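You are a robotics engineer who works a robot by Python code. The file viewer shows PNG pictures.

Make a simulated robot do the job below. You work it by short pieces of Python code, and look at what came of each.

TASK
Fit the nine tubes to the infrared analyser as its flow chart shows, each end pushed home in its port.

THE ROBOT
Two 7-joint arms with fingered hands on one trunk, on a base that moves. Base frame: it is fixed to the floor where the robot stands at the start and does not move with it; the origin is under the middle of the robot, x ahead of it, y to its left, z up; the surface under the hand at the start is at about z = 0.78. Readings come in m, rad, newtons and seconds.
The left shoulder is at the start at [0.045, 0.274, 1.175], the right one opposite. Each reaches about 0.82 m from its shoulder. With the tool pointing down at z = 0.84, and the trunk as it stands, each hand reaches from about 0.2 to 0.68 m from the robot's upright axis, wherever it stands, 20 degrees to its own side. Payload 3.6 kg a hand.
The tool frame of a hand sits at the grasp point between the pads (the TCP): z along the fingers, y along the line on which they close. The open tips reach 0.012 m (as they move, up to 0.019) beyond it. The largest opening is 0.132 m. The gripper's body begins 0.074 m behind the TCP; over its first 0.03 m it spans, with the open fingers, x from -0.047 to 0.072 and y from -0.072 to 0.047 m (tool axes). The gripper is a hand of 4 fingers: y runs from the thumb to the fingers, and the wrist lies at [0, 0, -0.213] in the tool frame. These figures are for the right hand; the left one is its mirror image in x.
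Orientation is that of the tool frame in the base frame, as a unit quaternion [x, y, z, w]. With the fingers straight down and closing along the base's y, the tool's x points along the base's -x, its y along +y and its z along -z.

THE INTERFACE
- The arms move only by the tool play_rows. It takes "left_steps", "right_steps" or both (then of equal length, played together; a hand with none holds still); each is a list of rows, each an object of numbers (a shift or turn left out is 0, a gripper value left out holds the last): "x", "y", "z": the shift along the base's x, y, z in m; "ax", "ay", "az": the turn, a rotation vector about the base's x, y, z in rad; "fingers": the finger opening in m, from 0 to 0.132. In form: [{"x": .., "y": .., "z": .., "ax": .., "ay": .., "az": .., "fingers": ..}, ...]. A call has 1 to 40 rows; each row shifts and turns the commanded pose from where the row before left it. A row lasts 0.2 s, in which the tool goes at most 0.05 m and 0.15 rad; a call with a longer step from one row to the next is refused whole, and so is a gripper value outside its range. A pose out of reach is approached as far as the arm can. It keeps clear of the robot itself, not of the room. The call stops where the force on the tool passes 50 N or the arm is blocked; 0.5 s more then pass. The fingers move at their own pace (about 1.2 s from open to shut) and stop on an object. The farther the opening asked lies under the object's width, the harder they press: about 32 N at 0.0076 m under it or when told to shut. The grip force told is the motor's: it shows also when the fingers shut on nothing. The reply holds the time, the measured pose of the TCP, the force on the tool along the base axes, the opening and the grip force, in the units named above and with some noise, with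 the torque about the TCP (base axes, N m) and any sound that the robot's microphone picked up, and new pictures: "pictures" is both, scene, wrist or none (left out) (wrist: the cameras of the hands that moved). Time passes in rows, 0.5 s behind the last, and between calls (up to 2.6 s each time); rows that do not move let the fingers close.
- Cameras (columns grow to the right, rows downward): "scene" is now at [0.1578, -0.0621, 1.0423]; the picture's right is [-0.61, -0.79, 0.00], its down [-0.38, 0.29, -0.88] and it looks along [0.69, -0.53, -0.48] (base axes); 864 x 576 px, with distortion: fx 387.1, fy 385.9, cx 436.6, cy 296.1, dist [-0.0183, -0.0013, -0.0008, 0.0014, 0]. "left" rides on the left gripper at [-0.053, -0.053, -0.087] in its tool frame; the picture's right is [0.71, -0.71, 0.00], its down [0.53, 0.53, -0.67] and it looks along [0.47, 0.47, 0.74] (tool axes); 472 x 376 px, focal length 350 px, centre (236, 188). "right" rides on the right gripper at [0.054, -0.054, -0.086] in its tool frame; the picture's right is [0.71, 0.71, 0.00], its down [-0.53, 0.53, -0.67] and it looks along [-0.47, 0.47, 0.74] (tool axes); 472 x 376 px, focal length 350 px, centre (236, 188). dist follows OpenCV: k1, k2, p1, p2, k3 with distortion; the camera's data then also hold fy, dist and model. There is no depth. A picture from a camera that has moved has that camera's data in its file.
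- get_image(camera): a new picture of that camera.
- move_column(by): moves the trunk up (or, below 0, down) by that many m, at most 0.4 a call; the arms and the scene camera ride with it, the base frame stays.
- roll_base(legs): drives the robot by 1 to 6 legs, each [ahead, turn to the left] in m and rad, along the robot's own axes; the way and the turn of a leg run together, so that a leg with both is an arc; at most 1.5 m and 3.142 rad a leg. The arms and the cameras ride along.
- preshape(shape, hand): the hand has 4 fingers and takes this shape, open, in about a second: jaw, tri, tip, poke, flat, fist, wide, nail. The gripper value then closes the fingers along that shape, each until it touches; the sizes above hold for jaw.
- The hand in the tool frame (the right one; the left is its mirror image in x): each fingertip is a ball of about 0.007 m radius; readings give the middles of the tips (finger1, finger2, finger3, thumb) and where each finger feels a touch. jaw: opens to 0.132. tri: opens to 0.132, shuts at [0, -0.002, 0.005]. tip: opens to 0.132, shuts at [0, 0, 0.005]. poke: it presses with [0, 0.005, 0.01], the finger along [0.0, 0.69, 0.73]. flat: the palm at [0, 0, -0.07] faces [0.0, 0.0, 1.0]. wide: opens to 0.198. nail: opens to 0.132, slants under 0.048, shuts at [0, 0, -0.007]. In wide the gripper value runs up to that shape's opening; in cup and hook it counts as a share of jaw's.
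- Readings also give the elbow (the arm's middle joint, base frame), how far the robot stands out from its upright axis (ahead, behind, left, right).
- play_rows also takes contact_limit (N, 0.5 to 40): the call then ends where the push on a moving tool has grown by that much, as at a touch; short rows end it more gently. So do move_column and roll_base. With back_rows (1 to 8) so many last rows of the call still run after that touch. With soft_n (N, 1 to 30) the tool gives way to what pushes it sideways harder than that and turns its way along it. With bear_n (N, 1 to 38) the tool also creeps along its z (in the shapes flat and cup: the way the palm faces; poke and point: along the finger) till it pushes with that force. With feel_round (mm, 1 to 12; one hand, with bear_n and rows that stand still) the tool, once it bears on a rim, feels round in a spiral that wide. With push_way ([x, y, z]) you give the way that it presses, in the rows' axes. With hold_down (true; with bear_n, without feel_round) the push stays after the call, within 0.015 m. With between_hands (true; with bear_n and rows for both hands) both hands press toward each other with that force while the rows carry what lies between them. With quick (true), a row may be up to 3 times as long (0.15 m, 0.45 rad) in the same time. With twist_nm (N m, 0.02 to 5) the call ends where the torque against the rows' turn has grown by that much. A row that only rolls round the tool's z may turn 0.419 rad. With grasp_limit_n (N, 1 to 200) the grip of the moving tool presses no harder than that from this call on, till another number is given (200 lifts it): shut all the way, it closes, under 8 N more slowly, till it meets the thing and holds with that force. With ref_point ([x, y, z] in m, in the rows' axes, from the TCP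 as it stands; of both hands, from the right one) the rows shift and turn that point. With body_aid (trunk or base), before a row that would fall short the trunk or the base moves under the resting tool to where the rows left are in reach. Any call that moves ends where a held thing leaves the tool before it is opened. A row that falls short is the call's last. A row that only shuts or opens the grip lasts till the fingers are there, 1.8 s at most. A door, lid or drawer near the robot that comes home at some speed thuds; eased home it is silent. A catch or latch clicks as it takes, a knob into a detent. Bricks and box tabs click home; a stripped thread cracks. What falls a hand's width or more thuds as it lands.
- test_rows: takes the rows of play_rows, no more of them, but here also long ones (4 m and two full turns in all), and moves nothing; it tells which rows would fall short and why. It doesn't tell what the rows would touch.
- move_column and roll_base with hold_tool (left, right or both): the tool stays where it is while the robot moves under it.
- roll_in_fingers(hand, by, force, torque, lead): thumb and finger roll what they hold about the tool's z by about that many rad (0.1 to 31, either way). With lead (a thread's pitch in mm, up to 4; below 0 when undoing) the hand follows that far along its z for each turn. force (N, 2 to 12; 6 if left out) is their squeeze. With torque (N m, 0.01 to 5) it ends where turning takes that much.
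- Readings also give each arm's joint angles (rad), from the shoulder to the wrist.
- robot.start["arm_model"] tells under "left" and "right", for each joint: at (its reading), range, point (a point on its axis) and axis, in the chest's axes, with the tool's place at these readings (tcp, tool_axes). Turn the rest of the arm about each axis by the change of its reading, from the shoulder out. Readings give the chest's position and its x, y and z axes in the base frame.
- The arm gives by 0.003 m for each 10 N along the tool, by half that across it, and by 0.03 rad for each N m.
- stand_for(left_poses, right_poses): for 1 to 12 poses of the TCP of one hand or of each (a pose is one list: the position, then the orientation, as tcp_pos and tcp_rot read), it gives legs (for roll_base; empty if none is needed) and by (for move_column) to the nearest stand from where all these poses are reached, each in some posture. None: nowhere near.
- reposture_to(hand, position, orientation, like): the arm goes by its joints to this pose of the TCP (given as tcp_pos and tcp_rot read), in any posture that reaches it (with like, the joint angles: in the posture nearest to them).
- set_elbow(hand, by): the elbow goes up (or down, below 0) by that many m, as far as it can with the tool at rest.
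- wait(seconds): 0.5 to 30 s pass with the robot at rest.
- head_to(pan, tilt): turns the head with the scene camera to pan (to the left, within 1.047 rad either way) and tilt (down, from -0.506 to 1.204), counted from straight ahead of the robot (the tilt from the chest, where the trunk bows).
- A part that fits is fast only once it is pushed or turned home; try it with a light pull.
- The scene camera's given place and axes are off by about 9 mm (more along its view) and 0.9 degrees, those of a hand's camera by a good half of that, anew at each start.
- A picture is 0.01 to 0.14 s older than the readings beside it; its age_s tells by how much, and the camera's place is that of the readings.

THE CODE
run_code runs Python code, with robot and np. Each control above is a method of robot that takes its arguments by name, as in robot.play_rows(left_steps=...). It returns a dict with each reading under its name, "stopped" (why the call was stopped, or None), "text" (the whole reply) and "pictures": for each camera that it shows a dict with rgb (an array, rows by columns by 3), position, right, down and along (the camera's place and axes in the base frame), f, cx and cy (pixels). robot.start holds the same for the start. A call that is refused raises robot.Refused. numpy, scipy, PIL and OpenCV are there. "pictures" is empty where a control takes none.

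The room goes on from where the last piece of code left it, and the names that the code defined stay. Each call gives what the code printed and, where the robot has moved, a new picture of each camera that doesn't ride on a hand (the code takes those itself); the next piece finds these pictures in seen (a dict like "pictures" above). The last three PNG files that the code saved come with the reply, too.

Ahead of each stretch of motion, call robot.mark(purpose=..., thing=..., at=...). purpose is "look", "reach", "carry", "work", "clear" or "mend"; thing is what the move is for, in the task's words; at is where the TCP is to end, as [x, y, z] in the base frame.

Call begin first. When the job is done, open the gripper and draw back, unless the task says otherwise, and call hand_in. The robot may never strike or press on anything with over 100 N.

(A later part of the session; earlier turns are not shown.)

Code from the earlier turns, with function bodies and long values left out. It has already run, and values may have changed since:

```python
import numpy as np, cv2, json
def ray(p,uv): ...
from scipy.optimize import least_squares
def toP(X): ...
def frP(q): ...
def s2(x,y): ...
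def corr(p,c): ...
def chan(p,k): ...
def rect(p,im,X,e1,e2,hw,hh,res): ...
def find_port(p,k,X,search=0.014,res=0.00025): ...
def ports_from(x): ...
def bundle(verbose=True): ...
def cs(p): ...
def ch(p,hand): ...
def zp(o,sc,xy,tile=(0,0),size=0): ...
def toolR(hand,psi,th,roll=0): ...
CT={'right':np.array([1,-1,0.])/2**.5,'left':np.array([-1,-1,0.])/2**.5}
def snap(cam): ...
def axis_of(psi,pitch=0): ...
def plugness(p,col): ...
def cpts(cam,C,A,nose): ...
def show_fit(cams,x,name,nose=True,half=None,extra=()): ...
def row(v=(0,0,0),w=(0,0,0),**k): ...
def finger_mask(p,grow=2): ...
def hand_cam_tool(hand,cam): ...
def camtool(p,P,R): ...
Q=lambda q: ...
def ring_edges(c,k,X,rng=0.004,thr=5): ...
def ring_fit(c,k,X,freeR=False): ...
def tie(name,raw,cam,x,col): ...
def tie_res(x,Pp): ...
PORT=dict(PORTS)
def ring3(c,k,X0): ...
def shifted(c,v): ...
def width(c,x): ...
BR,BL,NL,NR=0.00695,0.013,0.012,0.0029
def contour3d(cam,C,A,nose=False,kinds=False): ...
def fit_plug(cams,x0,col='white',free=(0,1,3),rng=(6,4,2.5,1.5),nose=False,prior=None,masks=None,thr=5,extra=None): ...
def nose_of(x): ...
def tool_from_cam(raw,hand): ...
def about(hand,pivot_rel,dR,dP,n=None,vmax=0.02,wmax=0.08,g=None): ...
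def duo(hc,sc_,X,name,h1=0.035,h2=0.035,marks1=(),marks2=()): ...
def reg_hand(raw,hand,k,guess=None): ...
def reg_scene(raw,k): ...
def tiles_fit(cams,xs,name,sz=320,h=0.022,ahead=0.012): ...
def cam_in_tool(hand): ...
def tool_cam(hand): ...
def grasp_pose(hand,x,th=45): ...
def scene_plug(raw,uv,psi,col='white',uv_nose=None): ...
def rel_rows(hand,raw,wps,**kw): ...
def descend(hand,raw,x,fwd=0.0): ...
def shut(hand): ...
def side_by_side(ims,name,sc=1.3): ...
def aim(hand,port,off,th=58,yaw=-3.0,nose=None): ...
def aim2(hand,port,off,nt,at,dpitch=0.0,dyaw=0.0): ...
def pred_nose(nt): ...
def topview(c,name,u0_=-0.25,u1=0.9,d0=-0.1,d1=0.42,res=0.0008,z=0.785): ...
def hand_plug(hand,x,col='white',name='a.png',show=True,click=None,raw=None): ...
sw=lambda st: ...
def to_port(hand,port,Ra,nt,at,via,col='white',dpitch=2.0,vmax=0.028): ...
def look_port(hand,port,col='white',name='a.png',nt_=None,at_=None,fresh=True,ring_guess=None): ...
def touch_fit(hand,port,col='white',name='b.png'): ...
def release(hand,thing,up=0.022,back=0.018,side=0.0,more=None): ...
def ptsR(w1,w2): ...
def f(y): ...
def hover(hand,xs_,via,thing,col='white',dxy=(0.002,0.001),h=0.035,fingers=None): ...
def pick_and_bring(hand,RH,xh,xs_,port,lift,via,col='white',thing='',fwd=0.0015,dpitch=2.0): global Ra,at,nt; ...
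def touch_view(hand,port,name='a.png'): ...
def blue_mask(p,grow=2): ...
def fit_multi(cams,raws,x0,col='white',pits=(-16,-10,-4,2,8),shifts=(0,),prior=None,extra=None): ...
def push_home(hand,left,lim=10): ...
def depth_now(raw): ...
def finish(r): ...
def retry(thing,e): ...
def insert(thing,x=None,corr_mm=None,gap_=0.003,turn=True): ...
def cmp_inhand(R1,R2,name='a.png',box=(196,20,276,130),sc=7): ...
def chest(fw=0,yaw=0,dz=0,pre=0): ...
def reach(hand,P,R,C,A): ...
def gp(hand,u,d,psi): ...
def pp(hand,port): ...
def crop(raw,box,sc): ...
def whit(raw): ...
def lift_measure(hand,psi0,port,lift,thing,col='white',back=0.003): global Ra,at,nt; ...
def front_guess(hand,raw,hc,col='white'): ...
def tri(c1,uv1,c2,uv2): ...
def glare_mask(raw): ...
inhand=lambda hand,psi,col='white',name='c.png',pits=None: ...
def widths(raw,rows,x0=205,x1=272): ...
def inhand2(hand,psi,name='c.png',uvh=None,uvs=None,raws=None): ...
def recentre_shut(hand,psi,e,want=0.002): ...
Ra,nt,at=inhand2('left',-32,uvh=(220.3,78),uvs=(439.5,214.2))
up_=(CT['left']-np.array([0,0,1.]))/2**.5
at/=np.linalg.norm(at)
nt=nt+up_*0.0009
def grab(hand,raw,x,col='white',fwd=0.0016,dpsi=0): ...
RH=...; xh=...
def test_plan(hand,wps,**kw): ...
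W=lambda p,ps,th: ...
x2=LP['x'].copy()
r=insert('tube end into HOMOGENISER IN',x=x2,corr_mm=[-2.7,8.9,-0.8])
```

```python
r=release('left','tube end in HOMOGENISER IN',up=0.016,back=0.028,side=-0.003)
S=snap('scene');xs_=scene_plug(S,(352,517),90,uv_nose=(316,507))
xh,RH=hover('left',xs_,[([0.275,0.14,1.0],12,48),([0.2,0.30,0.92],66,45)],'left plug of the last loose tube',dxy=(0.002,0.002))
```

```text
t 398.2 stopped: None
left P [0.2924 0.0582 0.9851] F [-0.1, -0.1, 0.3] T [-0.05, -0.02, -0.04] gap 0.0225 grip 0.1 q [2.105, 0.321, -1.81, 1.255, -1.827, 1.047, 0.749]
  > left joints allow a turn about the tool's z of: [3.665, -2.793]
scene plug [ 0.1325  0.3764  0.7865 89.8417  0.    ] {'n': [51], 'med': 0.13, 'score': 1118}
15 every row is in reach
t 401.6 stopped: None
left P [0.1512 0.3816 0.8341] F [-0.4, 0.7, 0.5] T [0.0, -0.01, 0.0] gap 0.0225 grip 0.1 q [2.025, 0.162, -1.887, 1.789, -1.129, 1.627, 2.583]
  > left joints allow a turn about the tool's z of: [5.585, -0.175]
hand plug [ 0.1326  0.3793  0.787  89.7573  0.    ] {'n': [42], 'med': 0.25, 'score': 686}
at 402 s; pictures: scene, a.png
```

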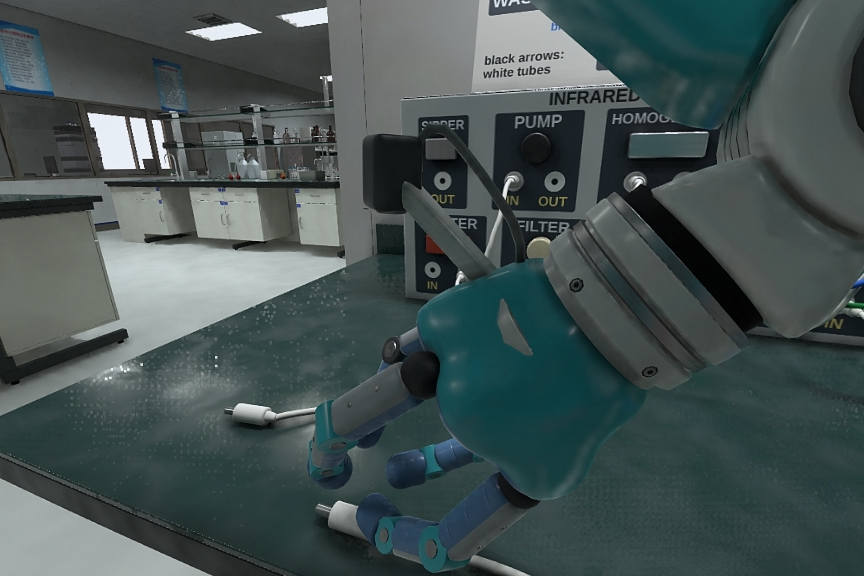

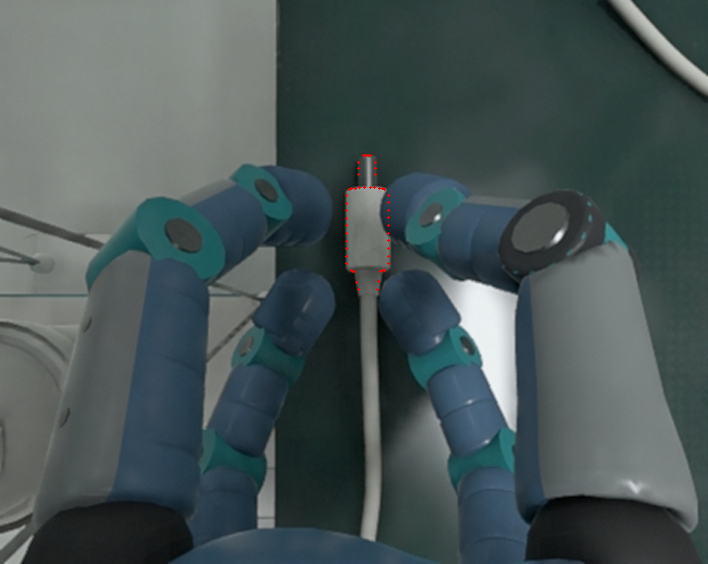

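```python
r=grab('left',RH,xh)
if r: lift_measure('left',xh[3],'HEAT_IN',[([0.125,0.345,0.85],88,45),([0.085,0.27,0.866],88,45)],'tube end to HEATER IN',back=0.0)
```

```text
t 403.9 stopped: stopped in row 7 (left hand): the force on the tool changed by as much as was asked; the commanded pose now lies on the row's line, as far along as the tool got
left P [0.1491 0.3767 0.7991] F [-0.2, -1.0, 1.1] T [-0.04, 0.0, 0.02] gap 0.0221 grip 0.0 q [1.963, 0.124, -1.941, 1.745, -1.185, 1.581, 2.581]
  > left_touch: [-, [0.0041, 0.0232, 0.0082], [0.022, 0.0038, 0.0089], -]
  > left joints allow a turn about the tool's z of: [5.585, -0.175]
  > stopped in row 7 (left hand): the force on the tool changed by as much as was asked; the commanded pose now lies on the row's line, as far along as the tool got
at touch [236.4 143.5] 90.3 {'n': [43], 'med': 0.41, 'score': 630} 0.925 [-0.0006  0.002 ]
t 405.4 stopped: None
left P [0.1495 0.3758 0.7996] F [0.1, -1.3, 4.9] T [0.01, 0.01, 0.0] gap 0.0 grip 5.0 q [1.963, 0.119, -1.941, 1.742, -1.185, 1.583, 2.583]
  > left_touch: [-, [0.0025, 0.0067, 0.0076], [0.0072, 0.0034, 0.0075], -]
  > left joints allow a turn about the tool's z of: [5.585, -0.175]
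[[-0.0066, 0.0, 0.0069], [0.0003, 0.0107, 0.0061], [0.0121, -0.0005, 0.006], [-0.0002, -0.006, 0.0064]]
lower tips 0.0228 finger1 z 0.0069
CHECK SET
at 405 s; pictures: scene, b.png
```

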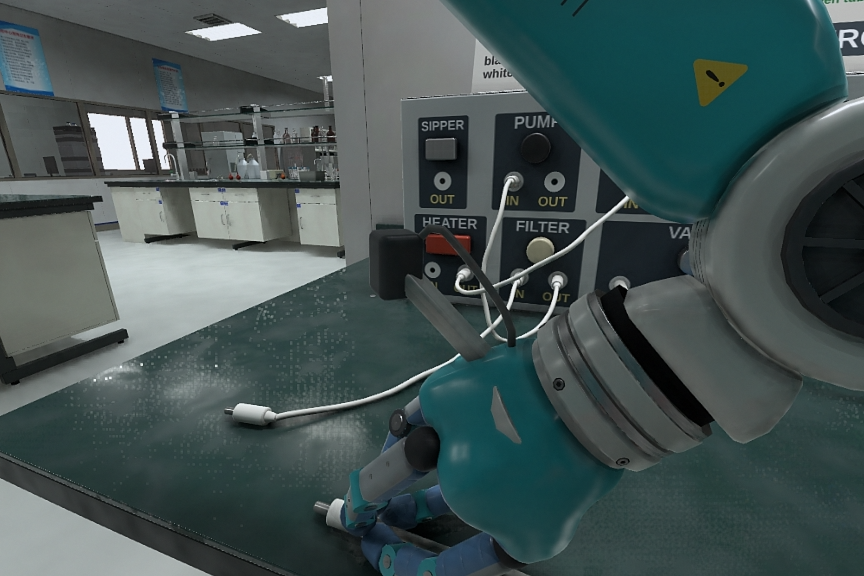

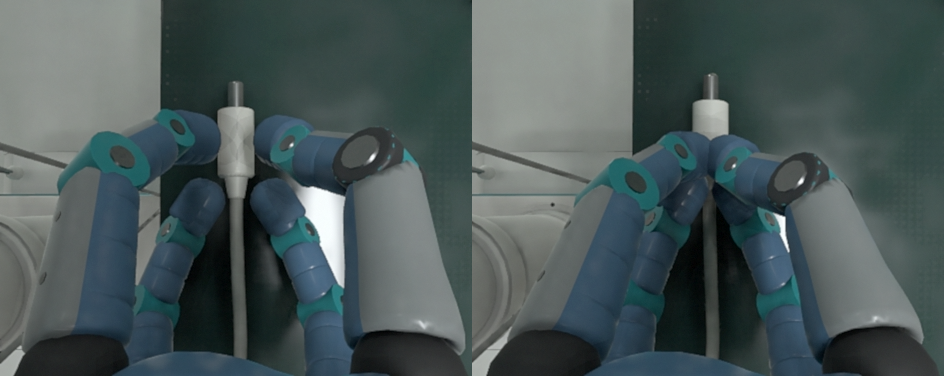

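```python
lift_measure('left',xh[3],'HEAT_IN',[([0.125,0.345,0.84],88,45),([0.09,0.275,0.856],88,45)],'tube end to HEATER IN',back=0.0)
```

```text
t 407.5 stopped: None
left P [0.0887 0.2758 0.8532] F [-0.1, 0.7, -0.1] T [-0.01, -0.03, 0.0] gap 0.0 grip 5.0 q [2.009, 0.374, -1.99, 1.682, -1.271, 1.649, 2.244]
  > left_touch: [-, [0.0029, 0.0071, 0.0067], [0.0072, 0.0025, 0.0085], -]
  > left joints allow a turn about the tool's z of: [5.236, -0.873]
[[-0.0055, 0.0009, 0.006], [0.0003, 0.0107, 0.0061], [0.0099, 0.0, 0.0058], [-0.0002, -0.006, 0.0064]]
844 [  0.0696   0.2773   0.8392  87.8248 -10.6488] [30, 25] 0.36 0
838 [  0.0696   0.2773   0.8392  87.8249 -10.6269] [30, 25] 0.36 0
810 [ 0.0708  0.2776  0.837  87.2507 -3.8876] [26, 26] 0.2 -0.002
nose [-0.0118 -0.0117  0.0426] axis [-0.3922 -0.404   0.8264] along 0.0446 pinch height -0.01 rel pitch -10.7
at 407 s; pictures: scene, c.png
```

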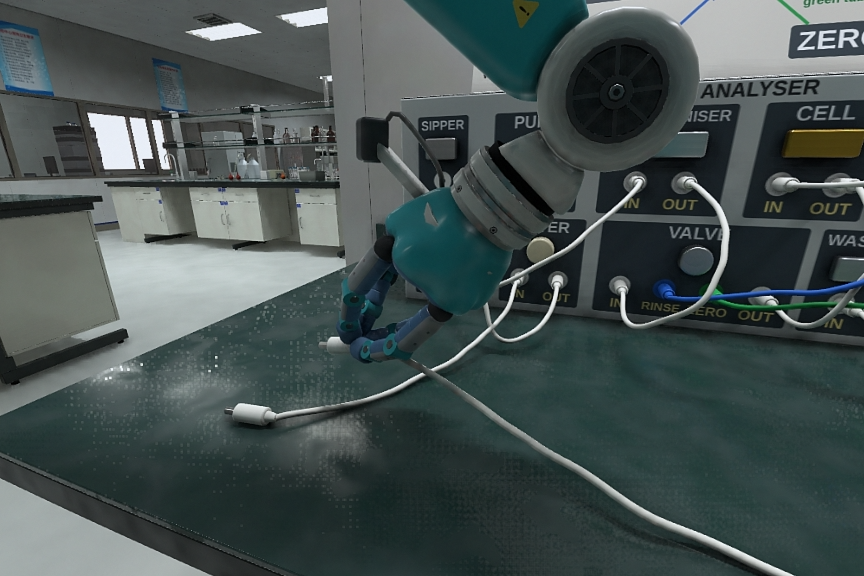

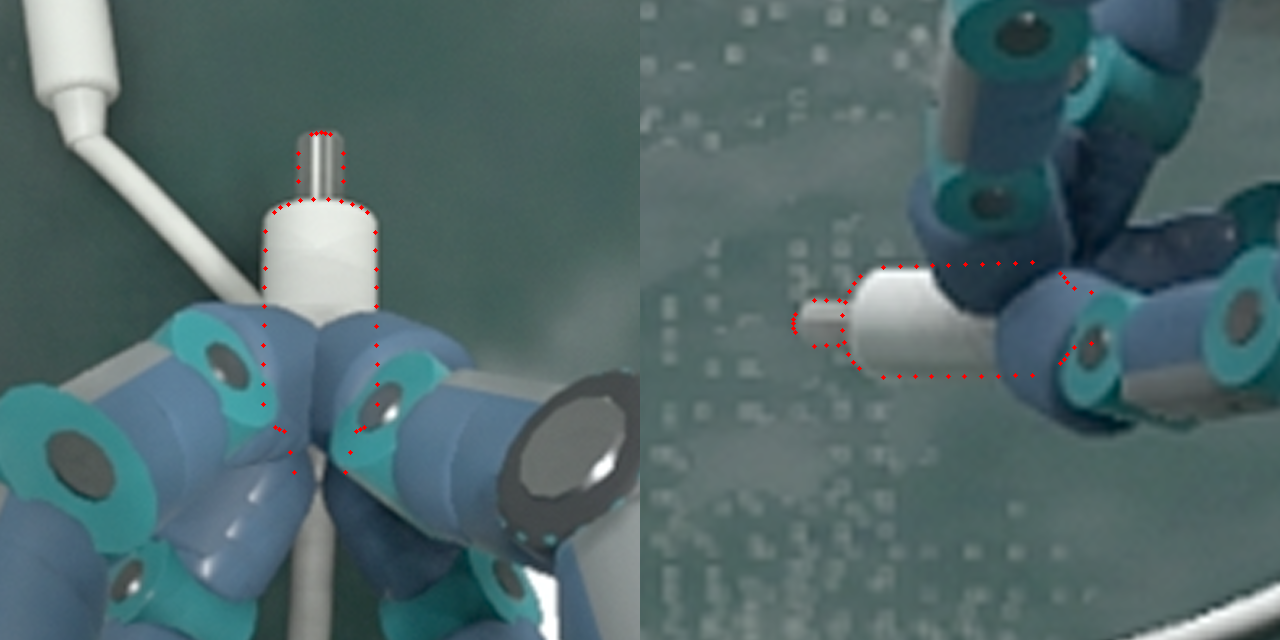

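```python
at=at+up_*0.04;at/=np.linalg.norm(at);nt=nt+up_*0.0004-at*0.0008
to_port('left','HEAT_IN',Ra,nt,at,[([0.055,0.195,0.872],46,48),([0.042,0.118,0.86],10,53)])
cmp_inhand(Ra,LP['raw'],name='b.png',box=(198,50,278,146))
```

```text
[ 0.4795 55.4683] [0.0446 0.0532 0.8416]
15 every row is in reach
t 410.9 stopped: None
left P [0.0463 0.0527 0.8402] F [0.6, -0.4, 0.2] T [0.0, -0.01, 0.0] gap 0.0 grip 14.7 q [1.852, 0.812, -2.157, 1.787, -2.688, 0.869, 1.354]
  > left_touch: [-, [0.0034, 0.0069, 0.0102], [0.0068, 0.0029, 0.0087], -]
  > left joints allow a turn about the tool's z of: [4.712, -2.618]
[[-0.0055, 0.0009, 0.006], [0.0, 0.009, 0.0057], [0.0091, 0.0004, 0.006], [-0.0007, -0.0053, 0.0051]]
ring [-1.3 -1.2  0.6] (56, 0.04)
553 [1.8 3.6] [30] 0.2 nose-port mm [0.6 6.8 1.1]
510 [ 2.3 15.9] [29] 0.28 nose-port mm [ 0.4  9.5 10.4]
450 [-5.2 -1.4] [28] 0.26 nose-port mm [ 3.6  5.9 -2.6]
predicted [ 2.2  8.5 -0.6]
[(80, np.float64(237.0), np.float64(2.3)), (86, np.float64(236.9), np.float64(2.28)), (92, np.float64(236.9), np.float64(2.28)), (98, np.float64(236.9), np.float64(2.32)), (104, np.float64(237.9), np.float64(30.43)), (110, np.float64(238.3), np.float64(34.71)), (116, np.float64(238.2), np.float64(34.97)), (122, np.float64(238.0), np.float64(35.36)), (128, np.float64(238.1), np.float64(35.2)), (134, np.float64(242.0), np.float64(27.26))]
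[(80, np.float64(234.0), np.float64(17.71)), (86, np.float64(235.7), np.float64(3.01)), (92, np.float64(235.8), np.float64(3.11)), (98, np.float64(235.7), np.float64(16.62)), (104, np.float64(235.5), np.float64(34.69)), (110, np.float64(235.5), np.float64(34.74)), (116, np.float64(235.7), np.float64(35.29)), (122, np.float64(235.9), np.float64(35.76)), (128, np.float64(236.0), np.float64(35.84)), (134, np.float64(236.5), np.float64(34.93))]
at 411 s; pictures: scene, a.png, b.png
```

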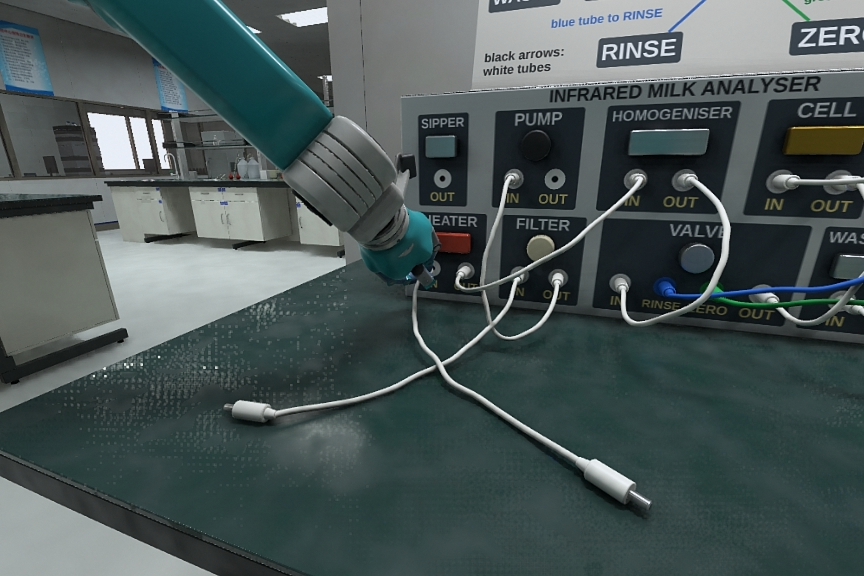

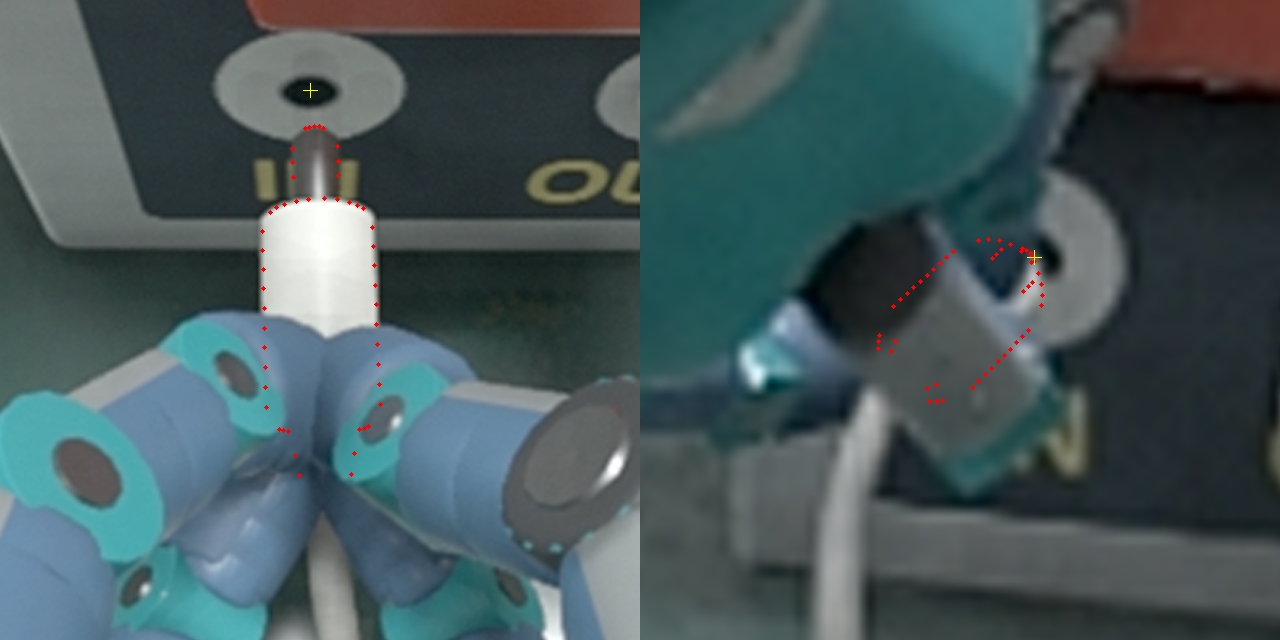

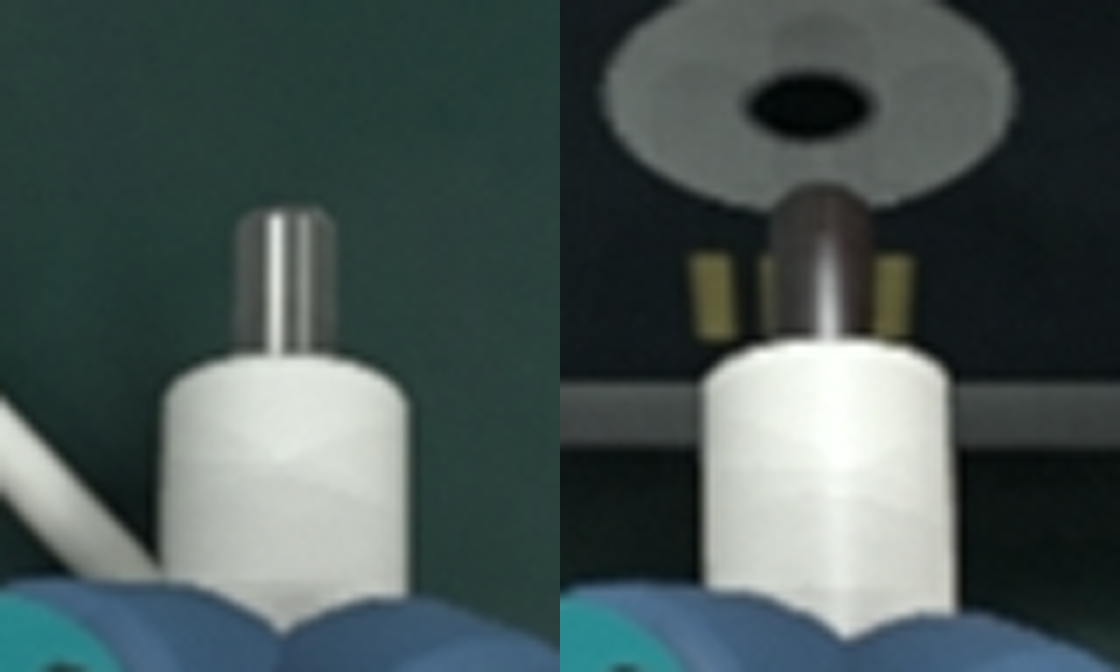

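```python
x2=LP['x'].copy();x2[4]=2.6
r=insert('tube end into HEATER IN',x=x2,corr_mm=[0.7,6.8,0.4])
```

```text
t 412.9 stopped: stopped in row 8 (left hand): the force on the tool changed by as much as was asked; the commanded pose now lies on the row's line, as far along as the tool got
left P [0.0451 0.0445 0.842 ] F [-2.5, 2.5, -0.5] T [0.03, 0.05, -0.01] gap 0.0 grip 30.0 q [1.838, 0.838, -2.117, 1.74, -2.604, 0.782, 1.216]
  > left_touch: [-, [0.003, 0.0069, 0.0096], [0.0073, 0.0033, 0.0103], -]
  > left joints allow a turn about the tool's z of: [4.712, -2.967]
  > stopped in row 8 (left hand): the force on the tool changed by as much as was asked; the commanded pose now lies on the row's line, as far along as the tool got
nose (if fixed in hand) mm [ 1.2 -0.2  0.4]
(43, 0.04) [ 0.7 -0.   0.8]
at 413 s; pictures: scene, a.png
```

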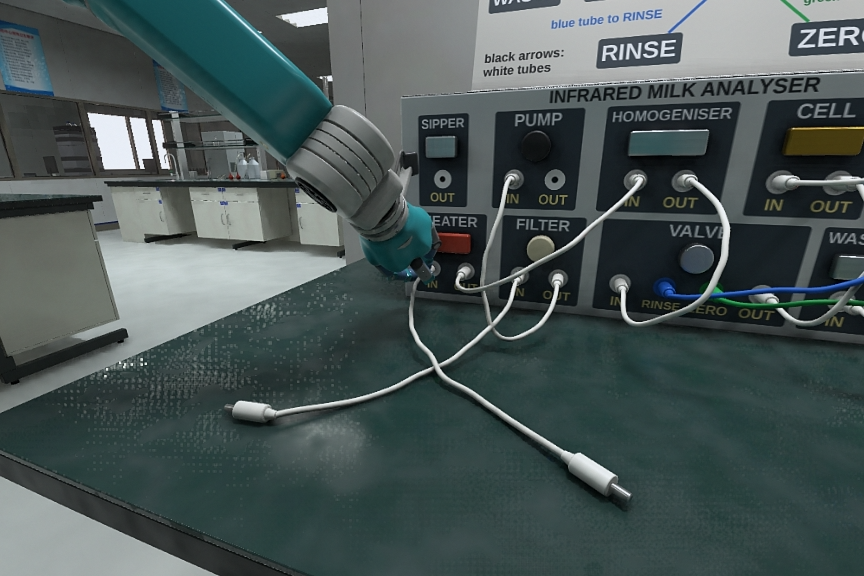

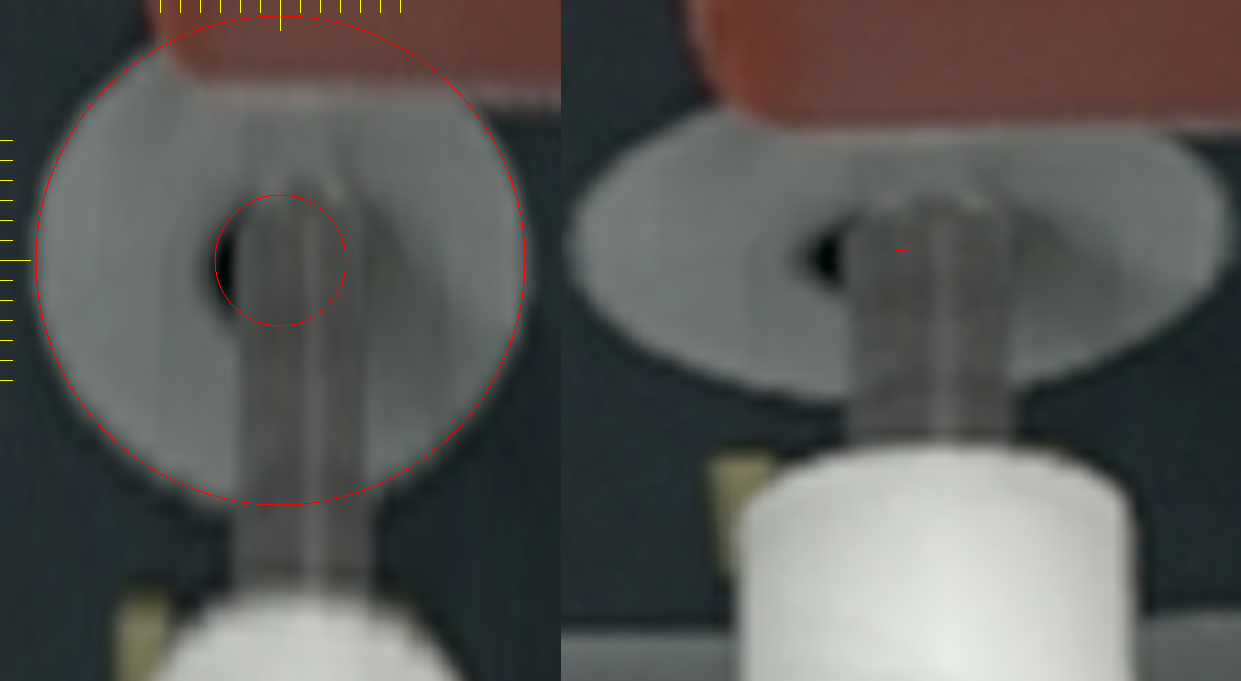

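```python
r=retry('tube end into HEATER IN',[1.1,0,1.9])
```

```text
t 415.5 stopped: stopped in row 10 (left hand): the force on the tool changed by as much as was asked; the commanded pose now lies on the row's line, as far along as the tool got
left P [0.0446 0.0341 0.842 ] F [-2.2, -1.7, 1.9] T [-0.01, 0.04, 0.04] gap 0.0 grip 29.7 q [1.824, 0.826, -2.108, 1.689, -2.588, 0.752, 1.19]
  > left_touch: [-, [0.0017, 0.0069, 0.0095], [0.0069, 0.0029, 0.0094], -]
  > left joints allow a turn about the tool's z of: [4.712, -2.967]
  > heard: snap
  > stopped in row 10 (left hand): the force on the tool changed by as much as was asked; the commanded pose now lies on the row's line, as far along as the tool got
nose (if fixed in hand) mm [ -1.4 -10.   -1.6]
at 416 s; pictures: scene, a.png
```

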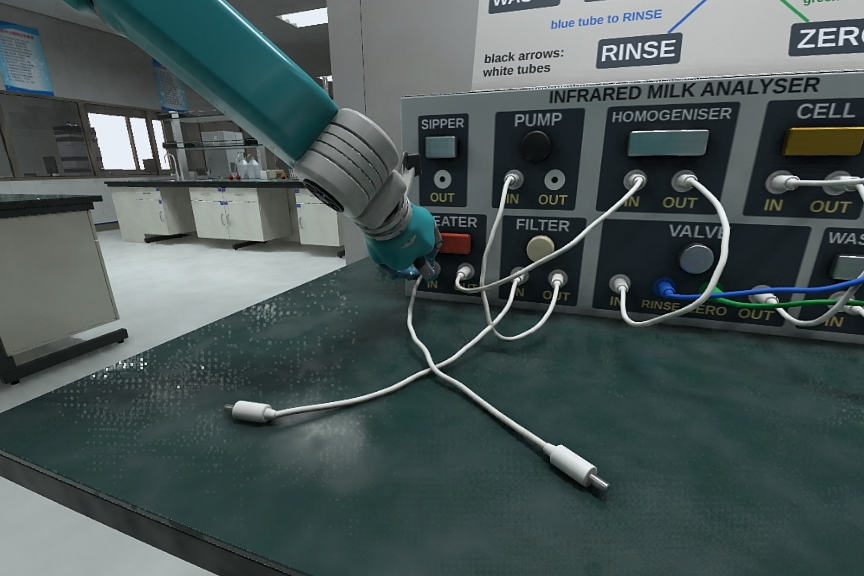

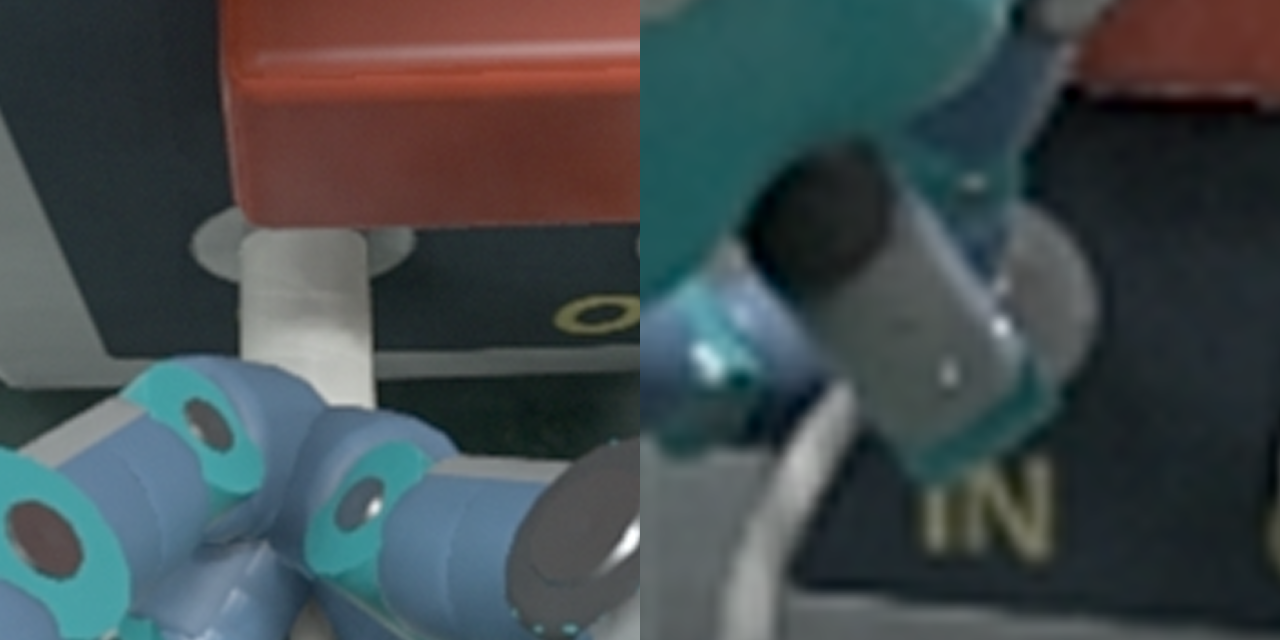

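```python
r=release('left','tube end in HEATER IN',up=0.024,back=0.018,side=-0.004)
S=snap('scene');xs_=scene_plug(S,(572,465),-125,uv_nose=(605,488))
xh,RH=hover('left',xs_,[([0.045,0.125,0.89],-14,50),([0.085,0.21,0.89],-58,46),([0.175,0.268,0.868],-105,45)],'free end of the HEATER IN tube',dxy=(0.001,0.001))
if xh is not None:
    Pg,Rg=grasp_pose('left',xh)
    test_plan('left',[(Pg,Rg,None),W([0.215,0.25,0.878],-95,45),W([0.2,0.185,0.96],-50,48),W([0.203,0.075,0.97],0,51),W([0.203,0.03,0.967],0,51)])
```

```text
t 416.9 stopped: None
left P [0.0395 0.0527 0.8636] F [0.0, 0.9, 0.4] T [-0.01, 0.0, 0.02] gap 0.0225 grip 0.1 q [1.878, 0.895, -2.103, 1.801, -2.567, 0.796, 1.173]
  > left joints allow a turn about the tool's z of: [4.712, -2.967]
scene plug [   0.2456    0.2973    0.7865 -126.381     0.    ] {'n': [48], 'med': 0.22, 'score': 848}
20 every row is in reach
t 421.3 stopped: None
left P [0.2327 0.2878 0.8342] F [0.4, -0.2, -0.1] T [-0.01, 0.02, 0.0] gap 0.0221 grip 0.0 q [2.1, 0.459, -2.45, 1.592, -2.676, -0.873, 0.058]
  > left joints allow a turn about the tool's z of: [3.142, -2.967]
hand plug [   0.246     0.2973    0.787  -126.0001    0.    ] {'n': [40], 'med': 0.39, 'score': 726}
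18 every row is in reach
left fingertips at the last pose, as now bent (base frame): [[0.682, -0.383, 0.973], [0.668, -0.377, 0.954], [0.659, -0.401, 0.953], [0.673, -0.406, 0.973]]
at 421 s; pictures: scene, a.png
```

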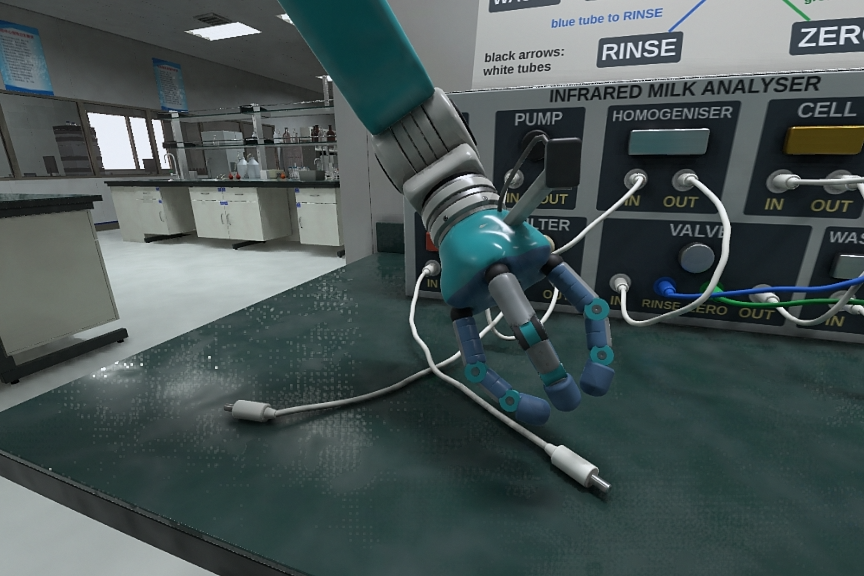

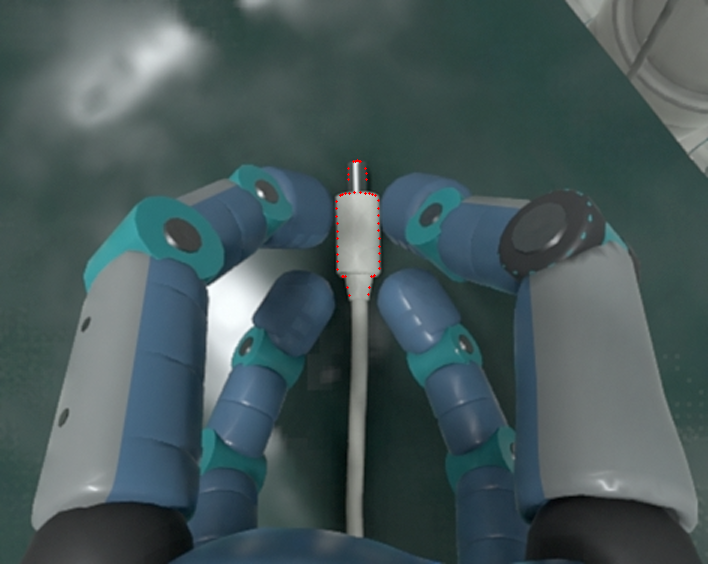

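```python
r=grab('left',RH,xh)
if r: lift_measure('left',xh[3],'PUMP_OUT',[([0.225,0.27,0.845],-115,45),([0.218,0.25,0.875],-92,45)],'tube from HEATER IN to PUMP OUT')
```

```text
t 423.6 stopped: stopped in row 8 (left hand): the force on the tool changed by as much as was asked; the commanded pose now lies on the row's line, as far along as the tool got
left P [0.2317 0.2888 0.7986] F [-0.3, -0.2, 2.2] T [0.03, -0.04, 0.0] gap 0.0224 grip 0.0 q [2.032, 0.424, -2.454, 1.571, -2.672, -0.812, 0.024]
  > left_touch: [-, [0.0039, 0.0219, 0.0091], [0.0222, 0.0041, 0.0088], -]
  > left joints allow a turn about the tool's z of: [3.142, -2.967]
  > stopped in row 8 (left hand): the force on the tool changed by as much as was asked; the commanded pose now lies on the row's line, as far along as the tool got
at touch [237.6 142.5] -125.6 {'n': [39], 'med': 0.24, 'score': 666} 0.9243 [-0.0001  0.0016]
t 426.1 stopped: None
left P [0.2326 0.2867 0.799 ] F [0.6, -1.5, 5.0] T [-0.01, 0.01, 0.01] gap 0.0016 grip 13.6 q [2.03, 0.426, -2.452, 1.569, -2.672, -0.812, 0.023]
  > left_touch: [-, [0.0031, 0.0072, 0.0099], [0.0105, 0.0038, 0.0095], -]
  > left joints allow a turn about the tool's z of: [3.142, -2.967]
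[[-0.0065, 0.0003, 0.006], [0.0002, 0.0089, 0.004], [0.0123, 0.0, 0.0049], [0.0, -0.005, 0.0056]]
lower tips 0.0212 finger1 z 0.006
t 428.1 stopped: None
left P [0.2175 0.252  0.8738] F [0.3, 0.0, -0.3] T [0.02, -0.03, 0.0] gap 0.0018 grip 20.7 q [2.213, 0.681, -2.433, 1.892, -2.37, -0.435, 0.171]
  > left_touch: [-, [0.0034, 0.0064, 0.0099], [0.0102, 0.0039, 0.0109], -]
  > left joints allow a turn about the tool's z of: [3.491, -2.967]
[[-0.0065, 0.0003, 0.006], [0.0, 0.0083, 0.004], [0.0109, 0.0008, 0.0044], [0.0002, -0.0027, 0.004]]
1134 [  0.2365   0.2555   0.859  -95.8548  -8.958 ] [26, 36] 0.14 0
1133 [  0.2365   0.2555   0.859  -95.9287  -8.9177] [26, 36] 0.15 0
1133 [  0.2365   0.2555   0.859  -95.9306  -8.917 ] [26, 36] 0.15 0
nose [-0.0099 -0.0145  0.0427] axis [-0.3745 -0.458   0.8062] along 0.0448 pinch height -0.0111 rel pitch -8.8
at 428 s; pictures: scene, b.png, c.png
```

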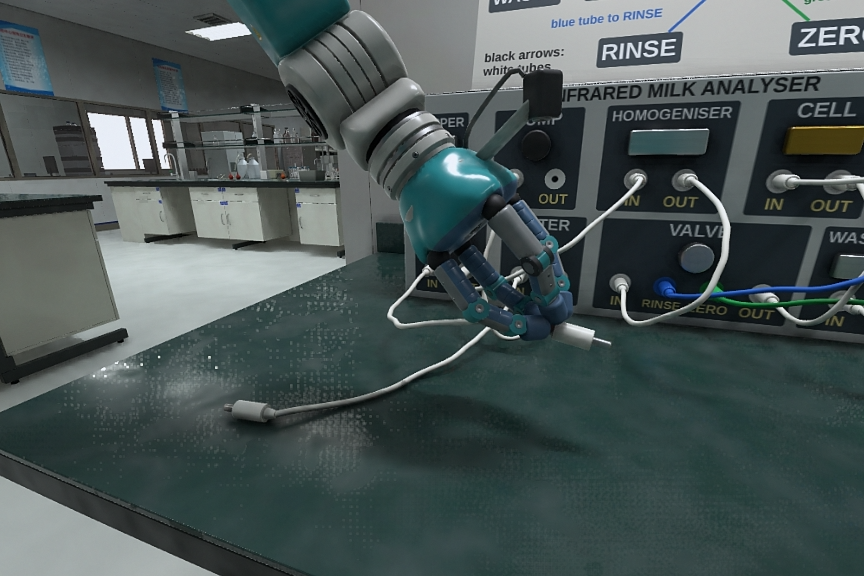

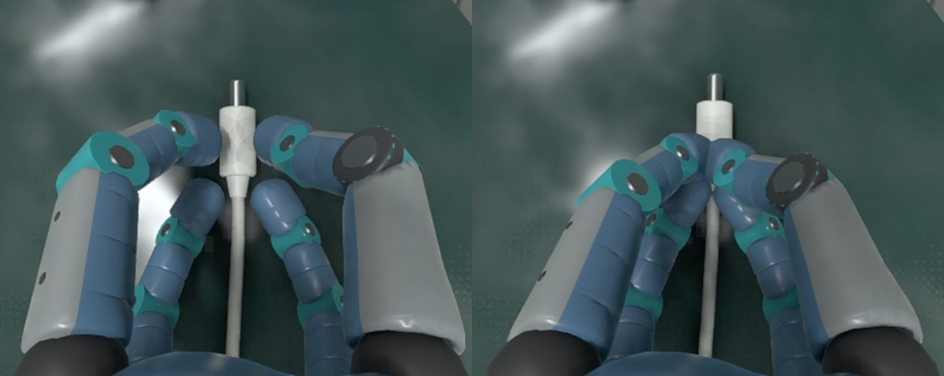

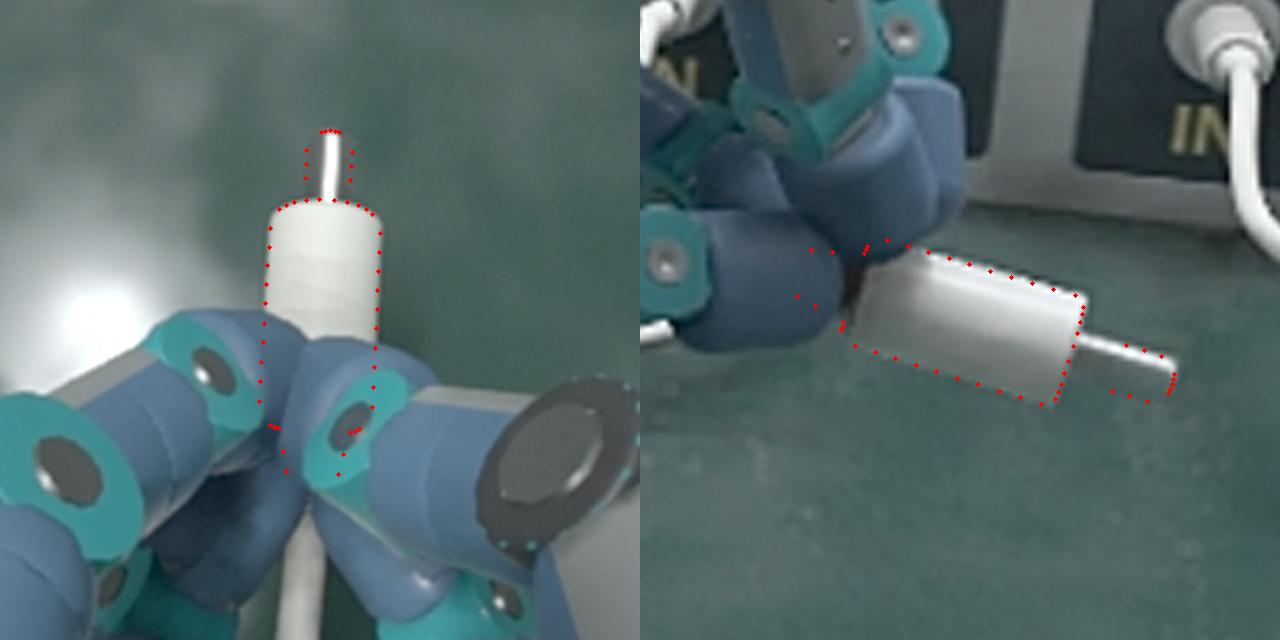

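```python
to_port('left','PUMP_OUT',Ra,nt,at,[([0.205,0.19,0.955],-48,50),([0.203,0.12,0.974],-10,54)],dpitch=1.0)
cmp_inhand(Ra,LP['raw'],name='b.png',box=(198,50,278,146))
```

```text
[ 3.3854 54.8654] [0.2033 0.0548 0.9667]
16 every row is in reach
t 431.7 stopped: None
left P [0.201  0.0522 0.9669] F [-0.4, -0.6, -0.4] T [-0.02, -0.04, 0.03] gap 0.0018 grip 21.2 q [1.969, 0.559, -1.756, 1.574, -2.206, 1.178, 0.977]
  > left_touch: [-, [0.0021, 0.0059, 0.0079], [0.0082, 0.0021, 0.0077], -]
  > left joints allow a turn about the tool's z of: [4.363, -2.618]
[[-0.0065, 0.0003, 0.006], [-0.0002, 0.0076, 0.0022], [0.0099, -0.0011, 0.0035], [0.0, -0.0021, 0.004]]
ring [-1.  -0.1  1.5] (55, 0.04)
416 [1.  4.5] [28] 0.29 nose-port mm [0.2 5.7 3.7]
415 [  3.  -14.5] [33] 0.54 nose-port mm [ -0.4   2.4 -10.3]
254 [ 2.5 -2.4] [21] 0.57 nose-port mm [-0.7  7.1 -1.9]
predicted [-2.5  8.4  0.5]
[(80, np.float64(247.0), np.float64(3.79)), (86, np.float64(246.9), np.float64(4.08)), (92, np.float64(246.5), np.float64(4.44)), (98, np.float64(246.0), np.float64(4.06)), (104, np.float64(244.4), np.float64(30.92)), (110, np.float64(244.8), np.float64(34.51)), (116, np.float64(244.5), np.float64(34.44)), (122, np.float64(244.3), np.float64(34.56)), (128, np.float64(243.8), np.float64(34.82)), (134, np.float64(243.8), np.float64(34.08))]
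[(80, np.float64(261.2), np.float64(3.3)), (86, np.float64(260.0), np.float64(3.28)), (92, np.float64(251.6), np.float64(18.51)), (98, np.float64(251.9), np.float64(25.15)), (104, np.float64(252.9), np.float64(28.6)), (110, np.float64(253.1), np.float64(31.81)), (116, np.float64(223.7), np.float64(-25.34)), (122, np.float64(227.1), np.float64(-6.11)), (128, np.float64(251.3), np.float64(35.4)), (134, np.float64(250.9), np.float64(36.24))]
at 432 s; pictures: scene, a.png, b.png
```

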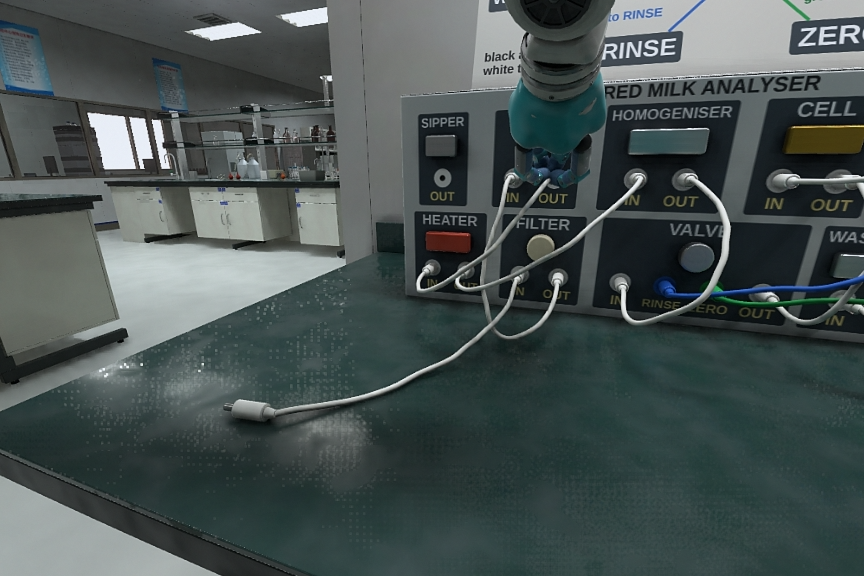

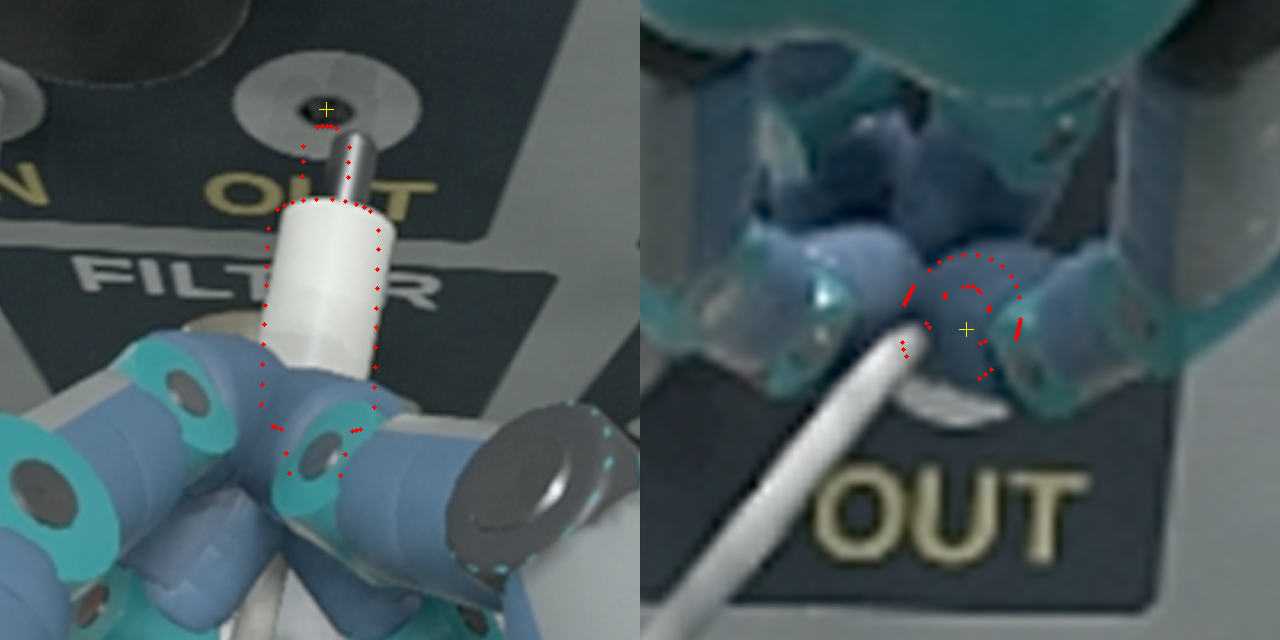

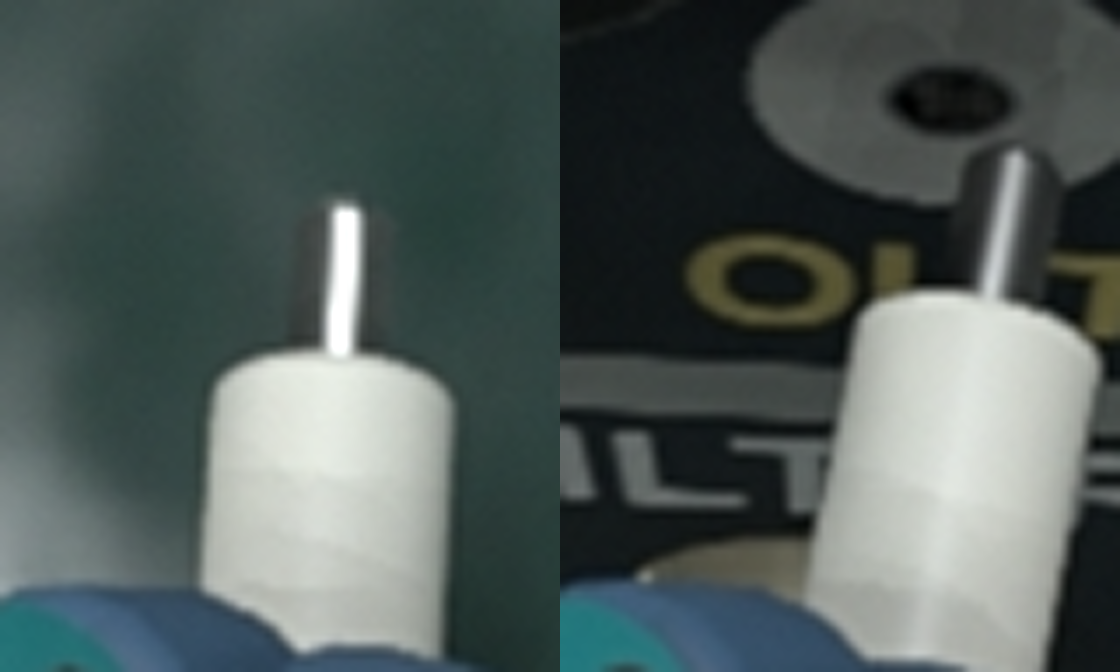

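```python
def refit(hand,port,uv_front,psi,pinch=-0.0105,name='a.png',pits=(-6,-3,0,3,6)):
    raw,h,c=LP['raw'],LP['h'],LP['c'];Pt,Rt=tool_from_cam(raw,hand);Pt=Pt-LP['off']
    up=Rt@((CT[hand]-np.array([0,0,1.]))/2**.5);fw=Rt@((CT[hand]+np.array([0,0,1.]))/2**.5);m=[finger_mask(raw,3)|glare_mask(raw)];out=[]
    def extra(x):
        C=frP(x[:3]);A=axis_of(x[3],x[4]);s=((Pt-C)@fw)/(A@fw);return np.array([((C+A*s-Pt)@up-pinch)/0.0004])
    for pit in pits:
        A=axis_of(psi,pit);d=ray(h,uv_front)
        t=least_squares(lambda t:extra(np.r_[toP(h['position']+d*t[0]-A*BL),psi,pit]),[0.14]).x[0]
        xi=np.r_[toP(h['position']+d*t-A*BL),psi,pit]
        x_,i=fit_plug([h],xi,free=(0,1,2,3),nose=True,masks=m,rng=(4,2.5),extra=extra)
        x1,i1=fit_plug([h],x_,free=(0,1,2,3),nose=True,masks=m,rng=(1.2,),extra=extra)
        x_,i=fit_plug([h],x_,free=(0,1,2,3,4),nose=True,masks=m,rng=(1.5,1.2),prior=np.array([.02,.02,.02,10,3]),extra=extra)
        out.append((i['score'],x_,i));print(pit,i1,'->',i,x_[3:].round(1),((nose_of(x_)-toP(PORT[port]))*1e3).round(1),'along',round(float((frP(nose_of(x_))-Pt)@axis_of(x_[3],x_[4])),4))
    out.sort(key=lambda t:-t[0]);LP['out']=out;LP['x']=out[0][1];show_fit([h,c],LP['x'],name,extra=[PORT[port]])
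refit('left','PUMP_OUT',(257,99),-6)
print(widths(LP['raw'],(104,108,112,126,130),x0=225,x1=285))
```

```text
-6 {'n': [30], 'med': 0.54, 'score': 406} -> {'n': [32], 'med': 0.18, 'score': 558} [-7.4  6.8] [3.8 6.7 6.1] along 0.0462
-3 {'n': [32], 'med': 0.34, 'score': 506} -> {'n': [35], 'med': 0.26, 'score': 628} [-7.7  0.4] [4.  5.2 1.1] along 0.0485
0 {'n': [35], 'med': 0.26, 'score': 643} -> {'n': [35], 'med': 0.26, 'score': 630} [-7.7  0.4] [4.  5.2 1.1] along 0.0485
3 {'n': [34], 'med': 0.26, 'score': 581} -> {'n': [34], 'med': 0.3, 'score': 622} [-7.7  0.5] [4.  5.2 1.1] along 0.0485
6 {'n': [31], 'med': 0.16, 'score': 603} -> {'n': [31], 'med': 0.15, 'score': 632} [-8.1  9. ] [4.  7.2 7.8] along 0.0455
[35.84, 35.43, 35.79, 36.18, 36.06]
at 432 s; pictures: a.png
```

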